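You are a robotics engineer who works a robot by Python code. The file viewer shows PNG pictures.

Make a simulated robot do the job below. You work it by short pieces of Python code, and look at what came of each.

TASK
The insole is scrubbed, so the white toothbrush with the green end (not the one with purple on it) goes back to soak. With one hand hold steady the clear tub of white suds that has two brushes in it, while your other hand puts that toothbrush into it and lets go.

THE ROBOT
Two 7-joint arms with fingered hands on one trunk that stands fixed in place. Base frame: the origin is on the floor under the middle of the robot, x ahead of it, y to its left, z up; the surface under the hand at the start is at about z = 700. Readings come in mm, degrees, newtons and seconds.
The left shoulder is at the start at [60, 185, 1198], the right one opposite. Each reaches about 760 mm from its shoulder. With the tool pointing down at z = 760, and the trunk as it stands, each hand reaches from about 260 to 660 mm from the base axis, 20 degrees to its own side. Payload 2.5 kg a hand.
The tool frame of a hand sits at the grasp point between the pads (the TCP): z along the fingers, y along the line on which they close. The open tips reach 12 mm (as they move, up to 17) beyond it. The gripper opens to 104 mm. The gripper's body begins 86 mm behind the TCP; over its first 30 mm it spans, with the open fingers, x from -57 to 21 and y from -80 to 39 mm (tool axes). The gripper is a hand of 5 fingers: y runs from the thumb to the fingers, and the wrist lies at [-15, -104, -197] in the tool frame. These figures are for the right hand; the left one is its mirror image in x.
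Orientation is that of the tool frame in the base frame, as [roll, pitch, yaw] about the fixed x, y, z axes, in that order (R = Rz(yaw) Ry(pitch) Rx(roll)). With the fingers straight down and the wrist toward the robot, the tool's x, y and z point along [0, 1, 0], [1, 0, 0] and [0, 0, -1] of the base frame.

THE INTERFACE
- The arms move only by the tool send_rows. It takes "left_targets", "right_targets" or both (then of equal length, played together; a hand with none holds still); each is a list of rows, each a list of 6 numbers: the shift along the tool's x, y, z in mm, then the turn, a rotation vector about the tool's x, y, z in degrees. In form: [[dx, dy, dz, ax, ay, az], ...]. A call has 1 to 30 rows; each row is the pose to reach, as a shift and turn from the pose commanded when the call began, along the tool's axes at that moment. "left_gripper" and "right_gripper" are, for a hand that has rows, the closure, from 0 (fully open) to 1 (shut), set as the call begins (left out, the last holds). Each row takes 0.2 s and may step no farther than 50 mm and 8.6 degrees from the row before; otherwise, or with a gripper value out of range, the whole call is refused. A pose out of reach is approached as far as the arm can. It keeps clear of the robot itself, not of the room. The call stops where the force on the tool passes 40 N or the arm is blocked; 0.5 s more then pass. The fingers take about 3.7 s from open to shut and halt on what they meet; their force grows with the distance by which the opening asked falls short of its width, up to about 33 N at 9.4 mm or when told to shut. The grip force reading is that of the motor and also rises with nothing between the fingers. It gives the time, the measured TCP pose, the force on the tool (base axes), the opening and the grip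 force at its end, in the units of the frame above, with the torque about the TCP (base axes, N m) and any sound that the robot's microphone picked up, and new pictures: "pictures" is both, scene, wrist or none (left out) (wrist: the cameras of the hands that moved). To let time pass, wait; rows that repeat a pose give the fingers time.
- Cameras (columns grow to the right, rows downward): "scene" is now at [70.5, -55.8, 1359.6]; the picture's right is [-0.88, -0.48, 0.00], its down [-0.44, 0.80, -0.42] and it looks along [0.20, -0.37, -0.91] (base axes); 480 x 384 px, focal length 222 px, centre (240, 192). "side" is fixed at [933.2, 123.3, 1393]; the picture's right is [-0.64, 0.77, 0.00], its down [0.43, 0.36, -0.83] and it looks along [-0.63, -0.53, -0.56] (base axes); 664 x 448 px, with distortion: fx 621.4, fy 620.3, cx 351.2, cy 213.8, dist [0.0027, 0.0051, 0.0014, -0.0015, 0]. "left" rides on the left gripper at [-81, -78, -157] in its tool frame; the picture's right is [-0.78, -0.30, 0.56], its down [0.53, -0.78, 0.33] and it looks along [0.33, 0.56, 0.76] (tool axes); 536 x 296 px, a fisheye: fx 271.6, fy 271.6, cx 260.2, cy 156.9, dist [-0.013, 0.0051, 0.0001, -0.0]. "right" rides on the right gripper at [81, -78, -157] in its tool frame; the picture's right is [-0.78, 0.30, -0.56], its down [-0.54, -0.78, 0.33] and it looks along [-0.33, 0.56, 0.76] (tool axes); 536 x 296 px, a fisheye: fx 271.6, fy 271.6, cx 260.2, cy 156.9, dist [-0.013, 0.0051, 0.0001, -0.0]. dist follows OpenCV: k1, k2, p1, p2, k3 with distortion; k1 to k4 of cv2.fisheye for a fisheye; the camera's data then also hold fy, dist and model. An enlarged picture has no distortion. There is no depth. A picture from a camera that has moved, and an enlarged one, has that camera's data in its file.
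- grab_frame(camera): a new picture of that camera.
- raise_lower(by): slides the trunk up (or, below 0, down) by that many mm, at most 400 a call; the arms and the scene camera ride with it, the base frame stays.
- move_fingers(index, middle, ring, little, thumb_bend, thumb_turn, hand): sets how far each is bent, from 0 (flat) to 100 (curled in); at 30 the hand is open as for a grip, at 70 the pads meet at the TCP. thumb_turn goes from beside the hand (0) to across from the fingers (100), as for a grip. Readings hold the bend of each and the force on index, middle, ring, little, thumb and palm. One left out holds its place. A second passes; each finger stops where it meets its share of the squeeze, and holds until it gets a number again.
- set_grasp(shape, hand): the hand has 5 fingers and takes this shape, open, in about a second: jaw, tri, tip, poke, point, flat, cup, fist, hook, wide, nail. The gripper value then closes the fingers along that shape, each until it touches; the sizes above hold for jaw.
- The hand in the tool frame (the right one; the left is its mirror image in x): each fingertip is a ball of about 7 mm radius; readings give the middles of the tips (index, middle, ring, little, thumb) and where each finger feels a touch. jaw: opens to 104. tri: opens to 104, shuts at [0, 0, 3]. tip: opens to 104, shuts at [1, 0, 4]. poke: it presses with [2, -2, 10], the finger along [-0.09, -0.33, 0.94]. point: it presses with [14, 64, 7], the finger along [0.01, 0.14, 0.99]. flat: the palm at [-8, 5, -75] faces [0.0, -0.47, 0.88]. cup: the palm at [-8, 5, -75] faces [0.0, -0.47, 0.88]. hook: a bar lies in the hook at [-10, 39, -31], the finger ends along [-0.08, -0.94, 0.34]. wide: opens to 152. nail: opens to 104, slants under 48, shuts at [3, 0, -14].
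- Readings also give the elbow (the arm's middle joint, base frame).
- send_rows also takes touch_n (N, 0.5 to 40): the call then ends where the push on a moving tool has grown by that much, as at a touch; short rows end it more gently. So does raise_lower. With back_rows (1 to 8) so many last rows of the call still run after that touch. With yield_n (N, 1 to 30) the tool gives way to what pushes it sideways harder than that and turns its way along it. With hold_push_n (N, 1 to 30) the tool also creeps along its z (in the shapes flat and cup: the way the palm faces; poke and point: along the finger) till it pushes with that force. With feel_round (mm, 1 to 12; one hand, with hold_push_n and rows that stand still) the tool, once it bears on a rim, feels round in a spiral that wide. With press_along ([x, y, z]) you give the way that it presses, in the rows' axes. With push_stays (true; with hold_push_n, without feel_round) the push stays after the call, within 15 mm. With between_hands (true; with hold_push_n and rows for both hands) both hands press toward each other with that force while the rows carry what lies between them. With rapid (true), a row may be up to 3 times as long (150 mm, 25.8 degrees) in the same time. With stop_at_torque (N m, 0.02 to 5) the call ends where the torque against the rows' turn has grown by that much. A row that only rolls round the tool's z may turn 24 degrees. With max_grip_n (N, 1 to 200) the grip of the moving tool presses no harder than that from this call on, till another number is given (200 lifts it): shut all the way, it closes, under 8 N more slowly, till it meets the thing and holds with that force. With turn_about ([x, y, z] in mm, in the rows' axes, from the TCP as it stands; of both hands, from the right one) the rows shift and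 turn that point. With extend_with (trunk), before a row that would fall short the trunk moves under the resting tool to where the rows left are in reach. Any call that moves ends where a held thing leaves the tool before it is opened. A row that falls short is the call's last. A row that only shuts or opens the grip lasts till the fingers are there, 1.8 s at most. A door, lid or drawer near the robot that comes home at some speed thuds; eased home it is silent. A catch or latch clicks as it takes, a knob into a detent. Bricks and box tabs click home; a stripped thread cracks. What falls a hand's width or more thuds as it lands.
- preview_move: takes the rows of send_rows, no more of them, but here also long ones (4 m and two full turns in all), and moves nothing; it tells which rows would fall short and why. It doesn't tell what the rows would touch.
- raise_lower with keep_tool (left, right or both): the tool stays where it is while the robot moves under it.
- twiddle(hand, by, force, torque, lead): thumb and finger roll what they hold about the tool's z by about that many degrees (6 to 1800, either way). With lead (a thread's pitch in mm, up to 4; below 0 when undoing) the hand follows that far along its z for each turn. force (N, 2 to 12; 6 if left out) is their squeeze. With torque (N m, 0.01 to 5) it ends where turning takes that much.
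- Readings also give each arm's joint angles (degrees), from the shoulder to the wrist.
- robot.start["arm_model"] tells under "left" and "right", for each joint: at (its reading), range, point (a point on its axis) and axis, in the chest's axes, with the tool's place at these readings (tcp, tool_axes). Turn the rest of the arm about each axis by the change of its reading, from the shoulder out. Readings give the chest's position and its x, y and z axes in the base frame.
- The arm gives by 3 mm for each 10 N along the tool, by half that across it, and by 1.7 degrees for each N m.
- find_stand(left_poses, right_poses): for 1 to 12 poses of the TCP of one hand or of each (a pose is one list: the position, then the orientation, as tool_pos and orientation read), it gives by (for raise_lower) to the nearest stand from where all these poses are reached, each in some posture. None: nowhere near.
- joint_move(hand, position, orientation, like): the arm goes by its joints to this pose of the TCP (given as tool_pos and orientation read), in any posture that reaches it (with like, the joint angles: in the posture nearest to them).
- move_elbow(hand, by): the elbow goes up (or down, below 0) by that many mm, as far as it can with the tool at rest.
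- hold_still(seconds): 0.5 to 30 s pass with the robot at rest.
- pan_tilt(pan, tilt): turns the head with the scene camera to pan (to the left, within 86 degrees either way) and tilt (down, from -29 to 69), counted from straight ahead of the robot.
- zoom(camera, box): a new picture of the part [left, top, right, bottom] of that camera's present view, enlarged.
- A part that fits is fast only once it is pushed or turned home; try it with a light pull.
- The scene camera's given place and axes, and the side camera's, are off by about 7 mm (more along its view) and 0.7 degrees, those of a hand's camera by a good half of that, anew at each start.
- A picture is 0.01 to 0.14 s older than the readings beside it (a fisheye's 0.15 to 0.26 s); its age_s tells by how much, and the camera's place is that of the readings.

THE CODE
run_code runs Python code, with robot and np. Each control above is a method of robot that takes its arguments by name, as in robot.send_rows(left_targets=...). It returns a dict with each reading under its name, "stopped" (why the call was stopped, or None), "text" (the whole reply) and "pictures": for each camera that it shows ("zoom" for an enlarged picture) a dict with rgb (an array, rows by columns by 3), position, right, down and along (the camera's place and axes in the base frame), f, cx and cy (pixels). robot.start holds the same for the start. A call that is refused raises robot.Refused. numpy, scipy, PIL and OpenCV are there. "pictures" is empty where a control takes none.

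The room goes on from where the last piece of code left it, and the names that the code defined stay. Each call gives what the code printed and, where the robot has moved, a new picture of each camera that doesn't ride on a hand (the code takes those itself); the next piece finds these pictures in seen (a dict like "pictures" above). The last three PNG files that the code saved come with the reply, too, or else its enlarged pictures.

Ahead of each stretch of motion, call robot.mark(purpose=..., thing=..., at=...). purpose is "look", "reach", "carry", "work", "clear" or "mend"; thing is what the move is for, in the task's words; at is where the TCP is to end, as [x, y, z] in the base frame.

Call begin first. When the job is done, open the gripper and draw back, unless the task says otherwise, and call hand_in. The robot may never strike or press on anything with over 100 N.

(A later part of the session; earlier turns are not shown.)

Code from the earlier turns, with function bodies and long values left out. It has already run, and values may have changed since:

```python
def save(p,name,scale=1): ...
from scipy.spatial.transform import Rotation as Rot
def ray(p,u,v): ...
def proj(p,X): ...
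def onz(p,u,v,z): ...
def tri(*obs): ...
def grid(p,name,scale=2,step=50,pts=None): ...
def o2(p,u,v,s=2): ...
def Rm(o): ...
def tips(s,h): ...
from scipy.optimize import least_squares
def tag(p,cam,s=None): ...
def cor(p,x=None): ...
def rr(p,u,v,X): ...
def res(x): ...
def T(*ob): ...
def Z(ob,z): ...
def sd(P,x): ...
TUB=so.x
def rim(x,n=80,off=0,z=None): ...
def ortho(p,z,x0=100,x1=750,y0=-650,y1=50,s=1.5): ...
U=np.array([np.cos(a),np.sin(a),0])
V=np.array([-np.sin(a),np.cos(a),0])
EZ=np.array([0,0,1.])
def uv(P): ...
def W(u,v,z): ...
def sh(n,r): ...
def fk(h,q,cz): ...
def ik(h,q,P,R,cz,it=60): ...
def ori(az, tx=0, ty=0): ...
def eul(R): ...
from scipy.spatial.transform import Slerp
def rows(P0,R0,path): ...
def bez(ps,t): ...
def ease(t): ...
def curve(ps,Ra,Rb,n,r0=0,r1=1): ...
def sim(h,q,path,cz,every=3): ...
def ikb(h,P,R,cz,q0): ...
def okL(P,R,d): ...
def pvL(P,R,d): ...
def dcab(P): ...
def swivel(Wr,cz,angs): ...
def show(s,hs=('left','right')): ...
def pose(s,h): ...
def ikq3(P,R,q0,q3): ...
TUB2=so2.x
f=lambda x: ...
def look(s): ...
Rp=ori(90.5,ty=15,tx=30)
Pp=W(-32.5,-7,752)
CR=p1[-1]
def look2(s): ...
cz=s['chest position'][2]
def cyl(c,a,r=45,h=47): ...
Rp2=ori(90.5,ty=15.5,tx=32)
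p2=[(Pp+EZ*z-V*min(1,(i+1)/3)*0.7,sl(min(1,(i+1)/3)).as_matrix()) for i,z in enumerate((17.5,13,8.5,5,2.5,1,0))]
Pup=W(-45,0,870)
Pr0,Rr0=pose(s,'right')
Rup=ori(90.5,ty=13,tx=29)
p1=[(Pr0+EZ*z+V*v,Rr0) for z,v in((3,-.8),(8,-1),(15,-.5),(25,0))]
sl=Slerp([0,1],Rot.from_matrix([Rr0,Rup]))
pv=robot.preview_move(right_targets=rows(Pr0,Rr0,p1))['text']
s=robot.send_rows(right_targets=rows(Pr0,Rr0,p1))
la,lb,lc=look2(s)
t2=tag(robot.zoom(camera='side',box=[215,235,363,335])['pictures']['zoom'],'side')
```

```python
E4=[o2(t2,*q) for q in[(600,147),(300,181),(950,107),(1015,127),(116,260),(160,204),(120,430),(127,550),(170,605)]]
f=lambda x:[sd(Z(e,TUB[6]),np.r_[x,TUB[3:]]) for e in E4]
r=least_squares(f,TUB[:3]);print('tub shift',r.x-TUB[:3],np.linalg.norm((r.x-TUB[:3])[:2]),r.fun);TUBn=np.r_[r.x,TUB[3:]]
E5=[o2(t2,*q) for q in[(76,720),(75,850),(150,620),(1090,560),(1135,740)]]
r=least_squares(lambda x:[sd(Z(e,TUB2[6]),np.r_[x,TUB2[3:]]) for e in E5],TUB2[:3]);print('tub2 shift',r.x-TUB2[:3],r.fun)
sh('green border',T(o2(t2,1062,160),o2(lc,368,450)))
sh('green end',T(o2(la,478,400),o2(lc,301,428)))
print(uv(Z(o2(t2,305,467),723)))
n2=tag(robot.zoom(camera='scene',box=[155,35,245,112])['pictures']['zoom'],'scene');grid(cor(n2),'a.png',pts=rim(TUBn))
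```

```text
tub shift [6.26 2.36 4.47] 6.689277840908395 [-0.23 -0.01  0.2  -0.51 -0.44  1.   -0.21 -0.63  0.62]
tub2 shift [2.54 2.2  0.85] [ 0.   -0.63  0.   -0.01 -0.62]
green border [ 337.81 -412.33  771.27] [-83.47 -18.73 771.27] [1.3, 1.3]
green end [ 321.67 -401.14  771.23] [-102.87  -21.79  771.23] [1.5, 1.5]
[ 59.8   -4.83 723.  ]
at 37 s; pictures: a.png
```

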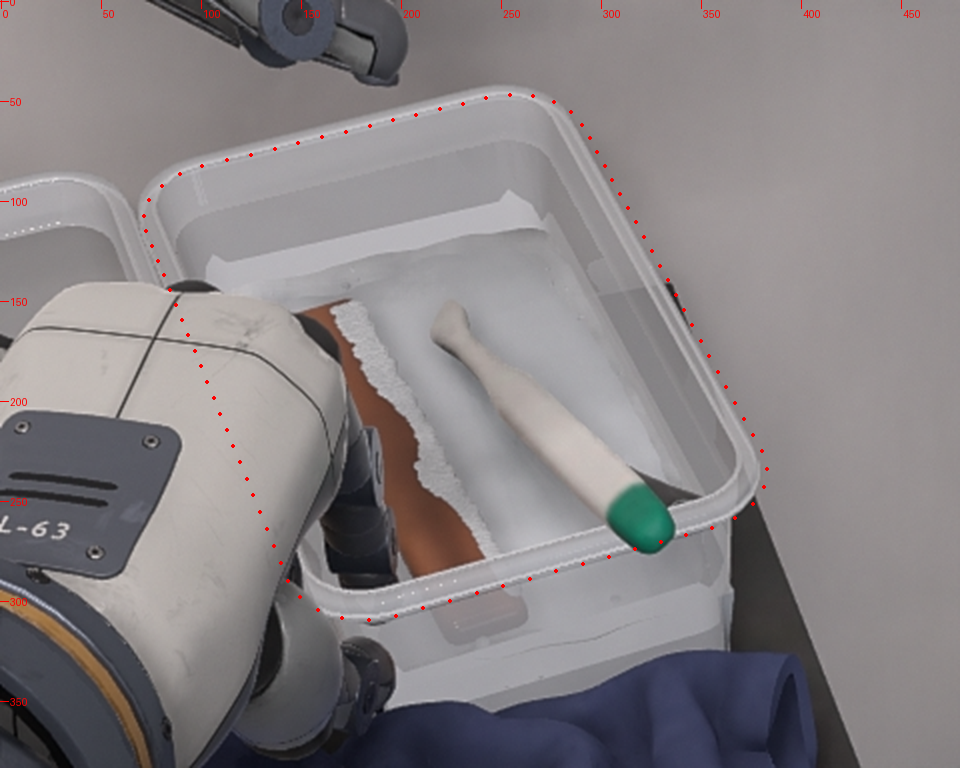

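```python
PL0,RL0=pose(s,'left');Pr0,Rr0=pose(s,'right')
PLe=W(-215,165,865);RLe=ori(-20,tx=-28)
pl_=[(PL0+EZ*z,RL0) for z in(4,11,20)]
sl=Slerp([0,1],Rot.from_matrix([RL0,RLe]))
for i in range(1,12):
    t=i/11;tt=.8*t+1.1*t*t-.9*t**3
    pl_.append((bez([PL0+EZ*20,PL0+EZ*65-U*25+V*12,PLe],tt),sl(min(1,tt)).as_matrix()))
pr_=curve([Pr0,W(-62,-5,915)],Rr0,ori(90,ty=6,tx=22),14)
rl_,rr_=rows(PL0,RL0,pl_),rows(Pr0,Rr0,pr_)
pv=robot.preview_move(left_targets=rl_,right_targets=rr_)['text'];print(pv)
sim('right',s['right_joint angles'],pr_,cz,every=7)
assert 'every row' in pv
robot.mark(purpose='clear',thing='clear tub of white suds',at=[float(x) for x in PLe.round(0)])
s=robot.send_rows(left_targets=[[0]*6],left_gripper=0.72);show(s,['left'])
if s['stopped'] is None and s['left_width']>20 and max(s['left_finger forces'])<0.6:
    s=robot.send_rows(left_targets=rl_,right_targets=rr_,left_gripper=0.0,right_gripper=0.0);show(s)
t3=tag(robot.zoom(camera='side',box=[215,235,363,335])['pictures']['zoom'],'side');grid(cor(t3),'b.png',pts=rim(TUBn))
n2=tag(robot.zoom(camera='scene',box=[115,25,255,145])['pictures']['zoom'],'scene');grid(cor(n2),'a.png')
```

```text
every row is in reach
left fingertips at the last pose, as now bent (base frame): [[374.0, -196.0, 866.0], [366.0, -157.0, 913.0], [377.0, -145.0, 918.0], [387.0, -136.0, 923.0], [367.0, -182.0, 858.0]]
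right fingertips at the last pose, as now bent (base frame): [[366.0, -397.0, 906.0], [379.0, -409.0, 904.0], [394.0, -426.0, 966.0], [404.0, -434.0, 972.0], [349.0, -430.0, 920.0]]
6 [ 131.   68. -118.   68.  115. -104.  -45.] e0.0 tcp [-53.  -2. 893.] el [-205. -158. 1040.] wr [  -2.  -11. 1110.] cam [-104.   -5. 1079.]
13 [ 137.   72. -116.   73.  113. -105.  -41.] e0.0 tcp [-62.  -5. 915.] el [-214. -178. 1036.] wr [ -24.  -28. 1134.] cam [-124.  -19. 1097.]
t 38.5 stopped None chest [-0.1, 0.2, 971.2]
left pos [384.5, -366.6, 750.8] uv [-81.32  46.59 750.8 ] ori [147.0, 0.0, 19.1] F [-0.3, 0.1, -0.9] T [0.0, 0.0, 0.02] w 27.3 g 0.2 ff [0.0, 0.1, 0.1, 0.0, 0.0, 0.0]
  q [66.4, -18.5, -88.2, 65.5, 33.1, -22.9, 35.1] elbow [-462.62  304.34  871.2 ] dcab 535.0
  tips [[0.4, 22.6, 4.0], [8.0, -2.8, -48.3], [25.2, -7.3, -55.3], [36.3, -7.3, -62.9], [-0.1, -23.0, 2.9]]
   left_mean force [0.16, -0.01, -0.16]
   right_mean force [-0.07, -0.11, -0.27]
   left joints allow a turn about the tool's z of [10.0, 0.0]
t 41.8 stopped None chest [-0.0, 0.2, 970.8]
left pos [370.4, -185.8, 866.4] uv [-216.45  167.53  866.4 ] ori [152.0, 0.1, 26.2] F [0.9, 0.5, -0.4] T [-0.04, -0.01, 0.0] w 93.7 g 0.0 ff [0.0, 0.1, 0.1, 0.1, 0.1, 0.0]
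  q [84.8, 16.5, -80.8, 116.2, 44.4, -48.6, 49.9] elbow [-544.89  445.39  950.4 ] dcab 698.0
  tips [[0.1, 58.2, 1.9], [8.0, -3.2, -47.1], [25.2, -7.3, -55.3], [35.6, -7.2, -62.2], [0.2, -59.3, 1.8]]
right pos [361.6, -415.2, 915.4] uv [-64.29  -4.36 915.4 ] ori [-157.7, -6.1, 135.9] F [-0.4, -0.1, -0.3] T [0.01, -0.01, 0.0] w 96.9 g 0.0 ff [0.1, 0.0, 0.1, 0.0, 0.0, 0.0]
  q [136.0, 72.6, -115.1, 74.0, 112.6, -105.3, -40.4] elbow [-213.6 -177.4 1035.2] dcab 78.0
  tips [[8.5, 54.2, 4.0], [-9.0, 58.7, 4.2], [-25.5, -6.6, -55.0], [-37.2, -8.0, -62.4], [0.1, -58.7, 0.6]]
   left joints allow a turn about the tool's z of [20.0, -140.0]
   right joints allow a turn about the tool's z of [130.0, -30.0]
at 43 s; pictures: scene, side, b.png, a.png
```

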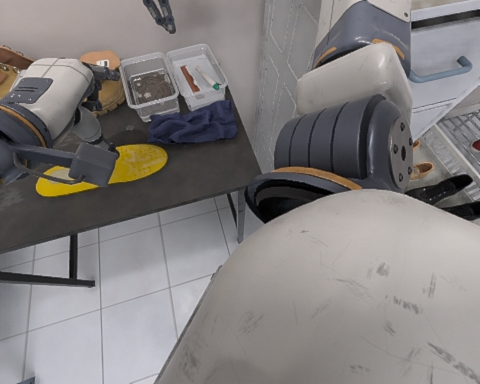

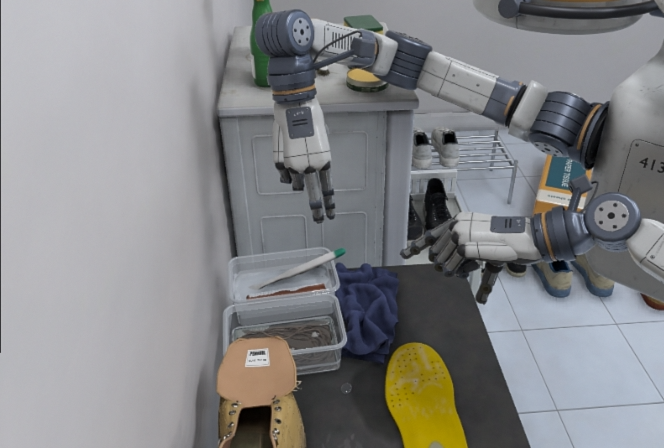

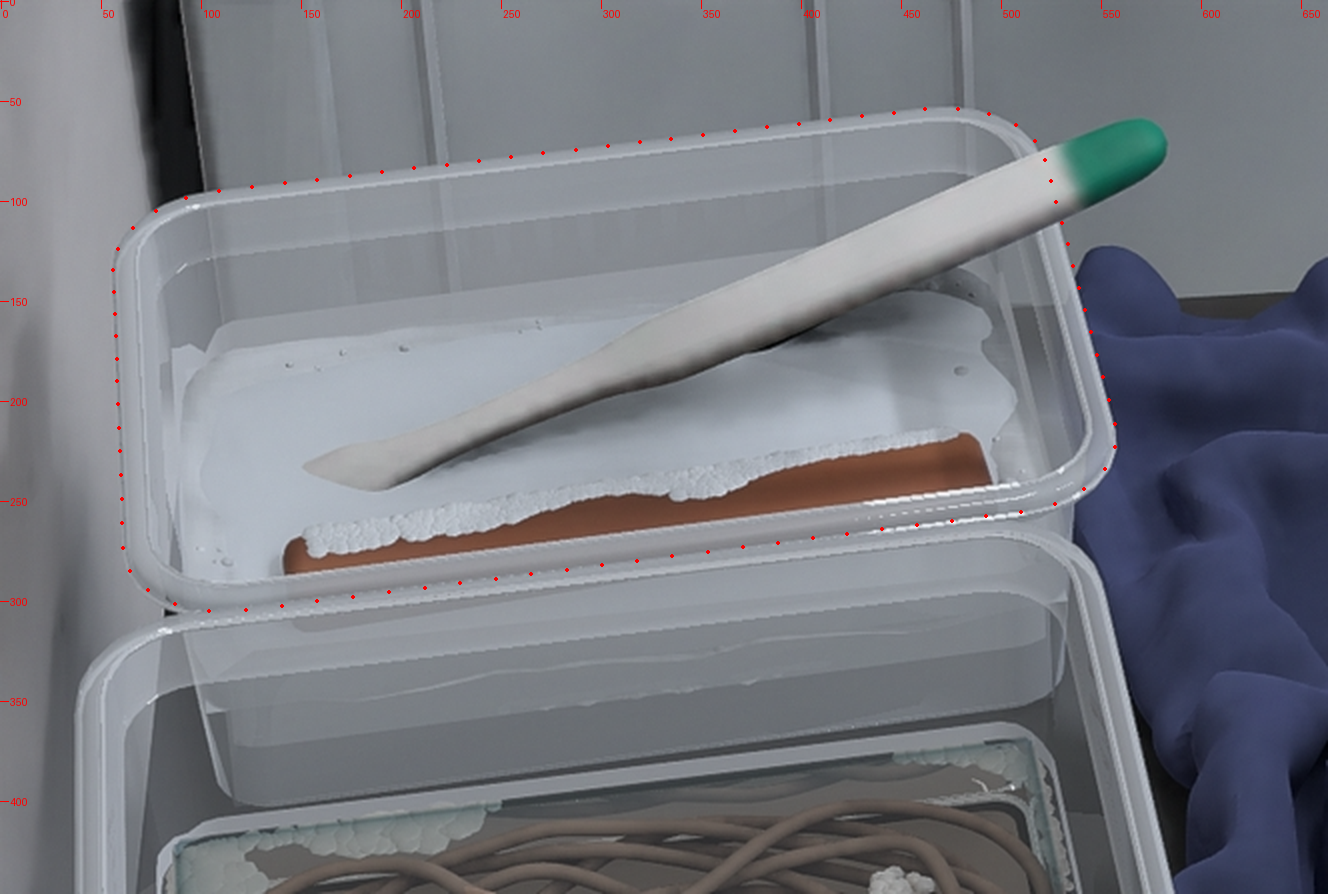

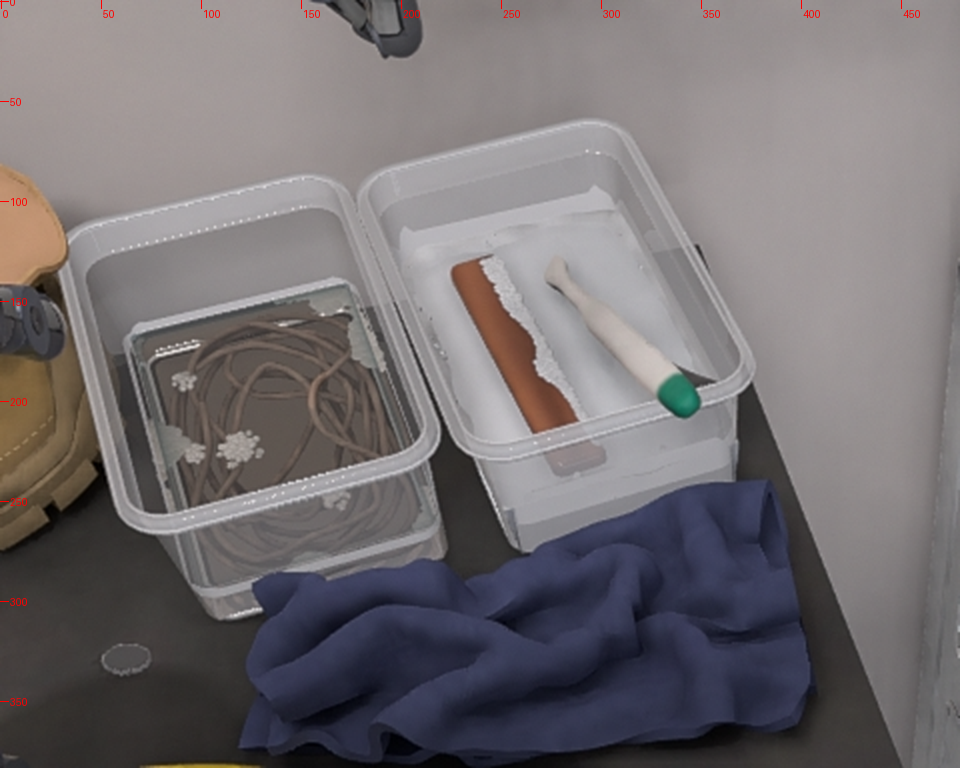

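Request:
hand_in()

```text
Handed in.
```

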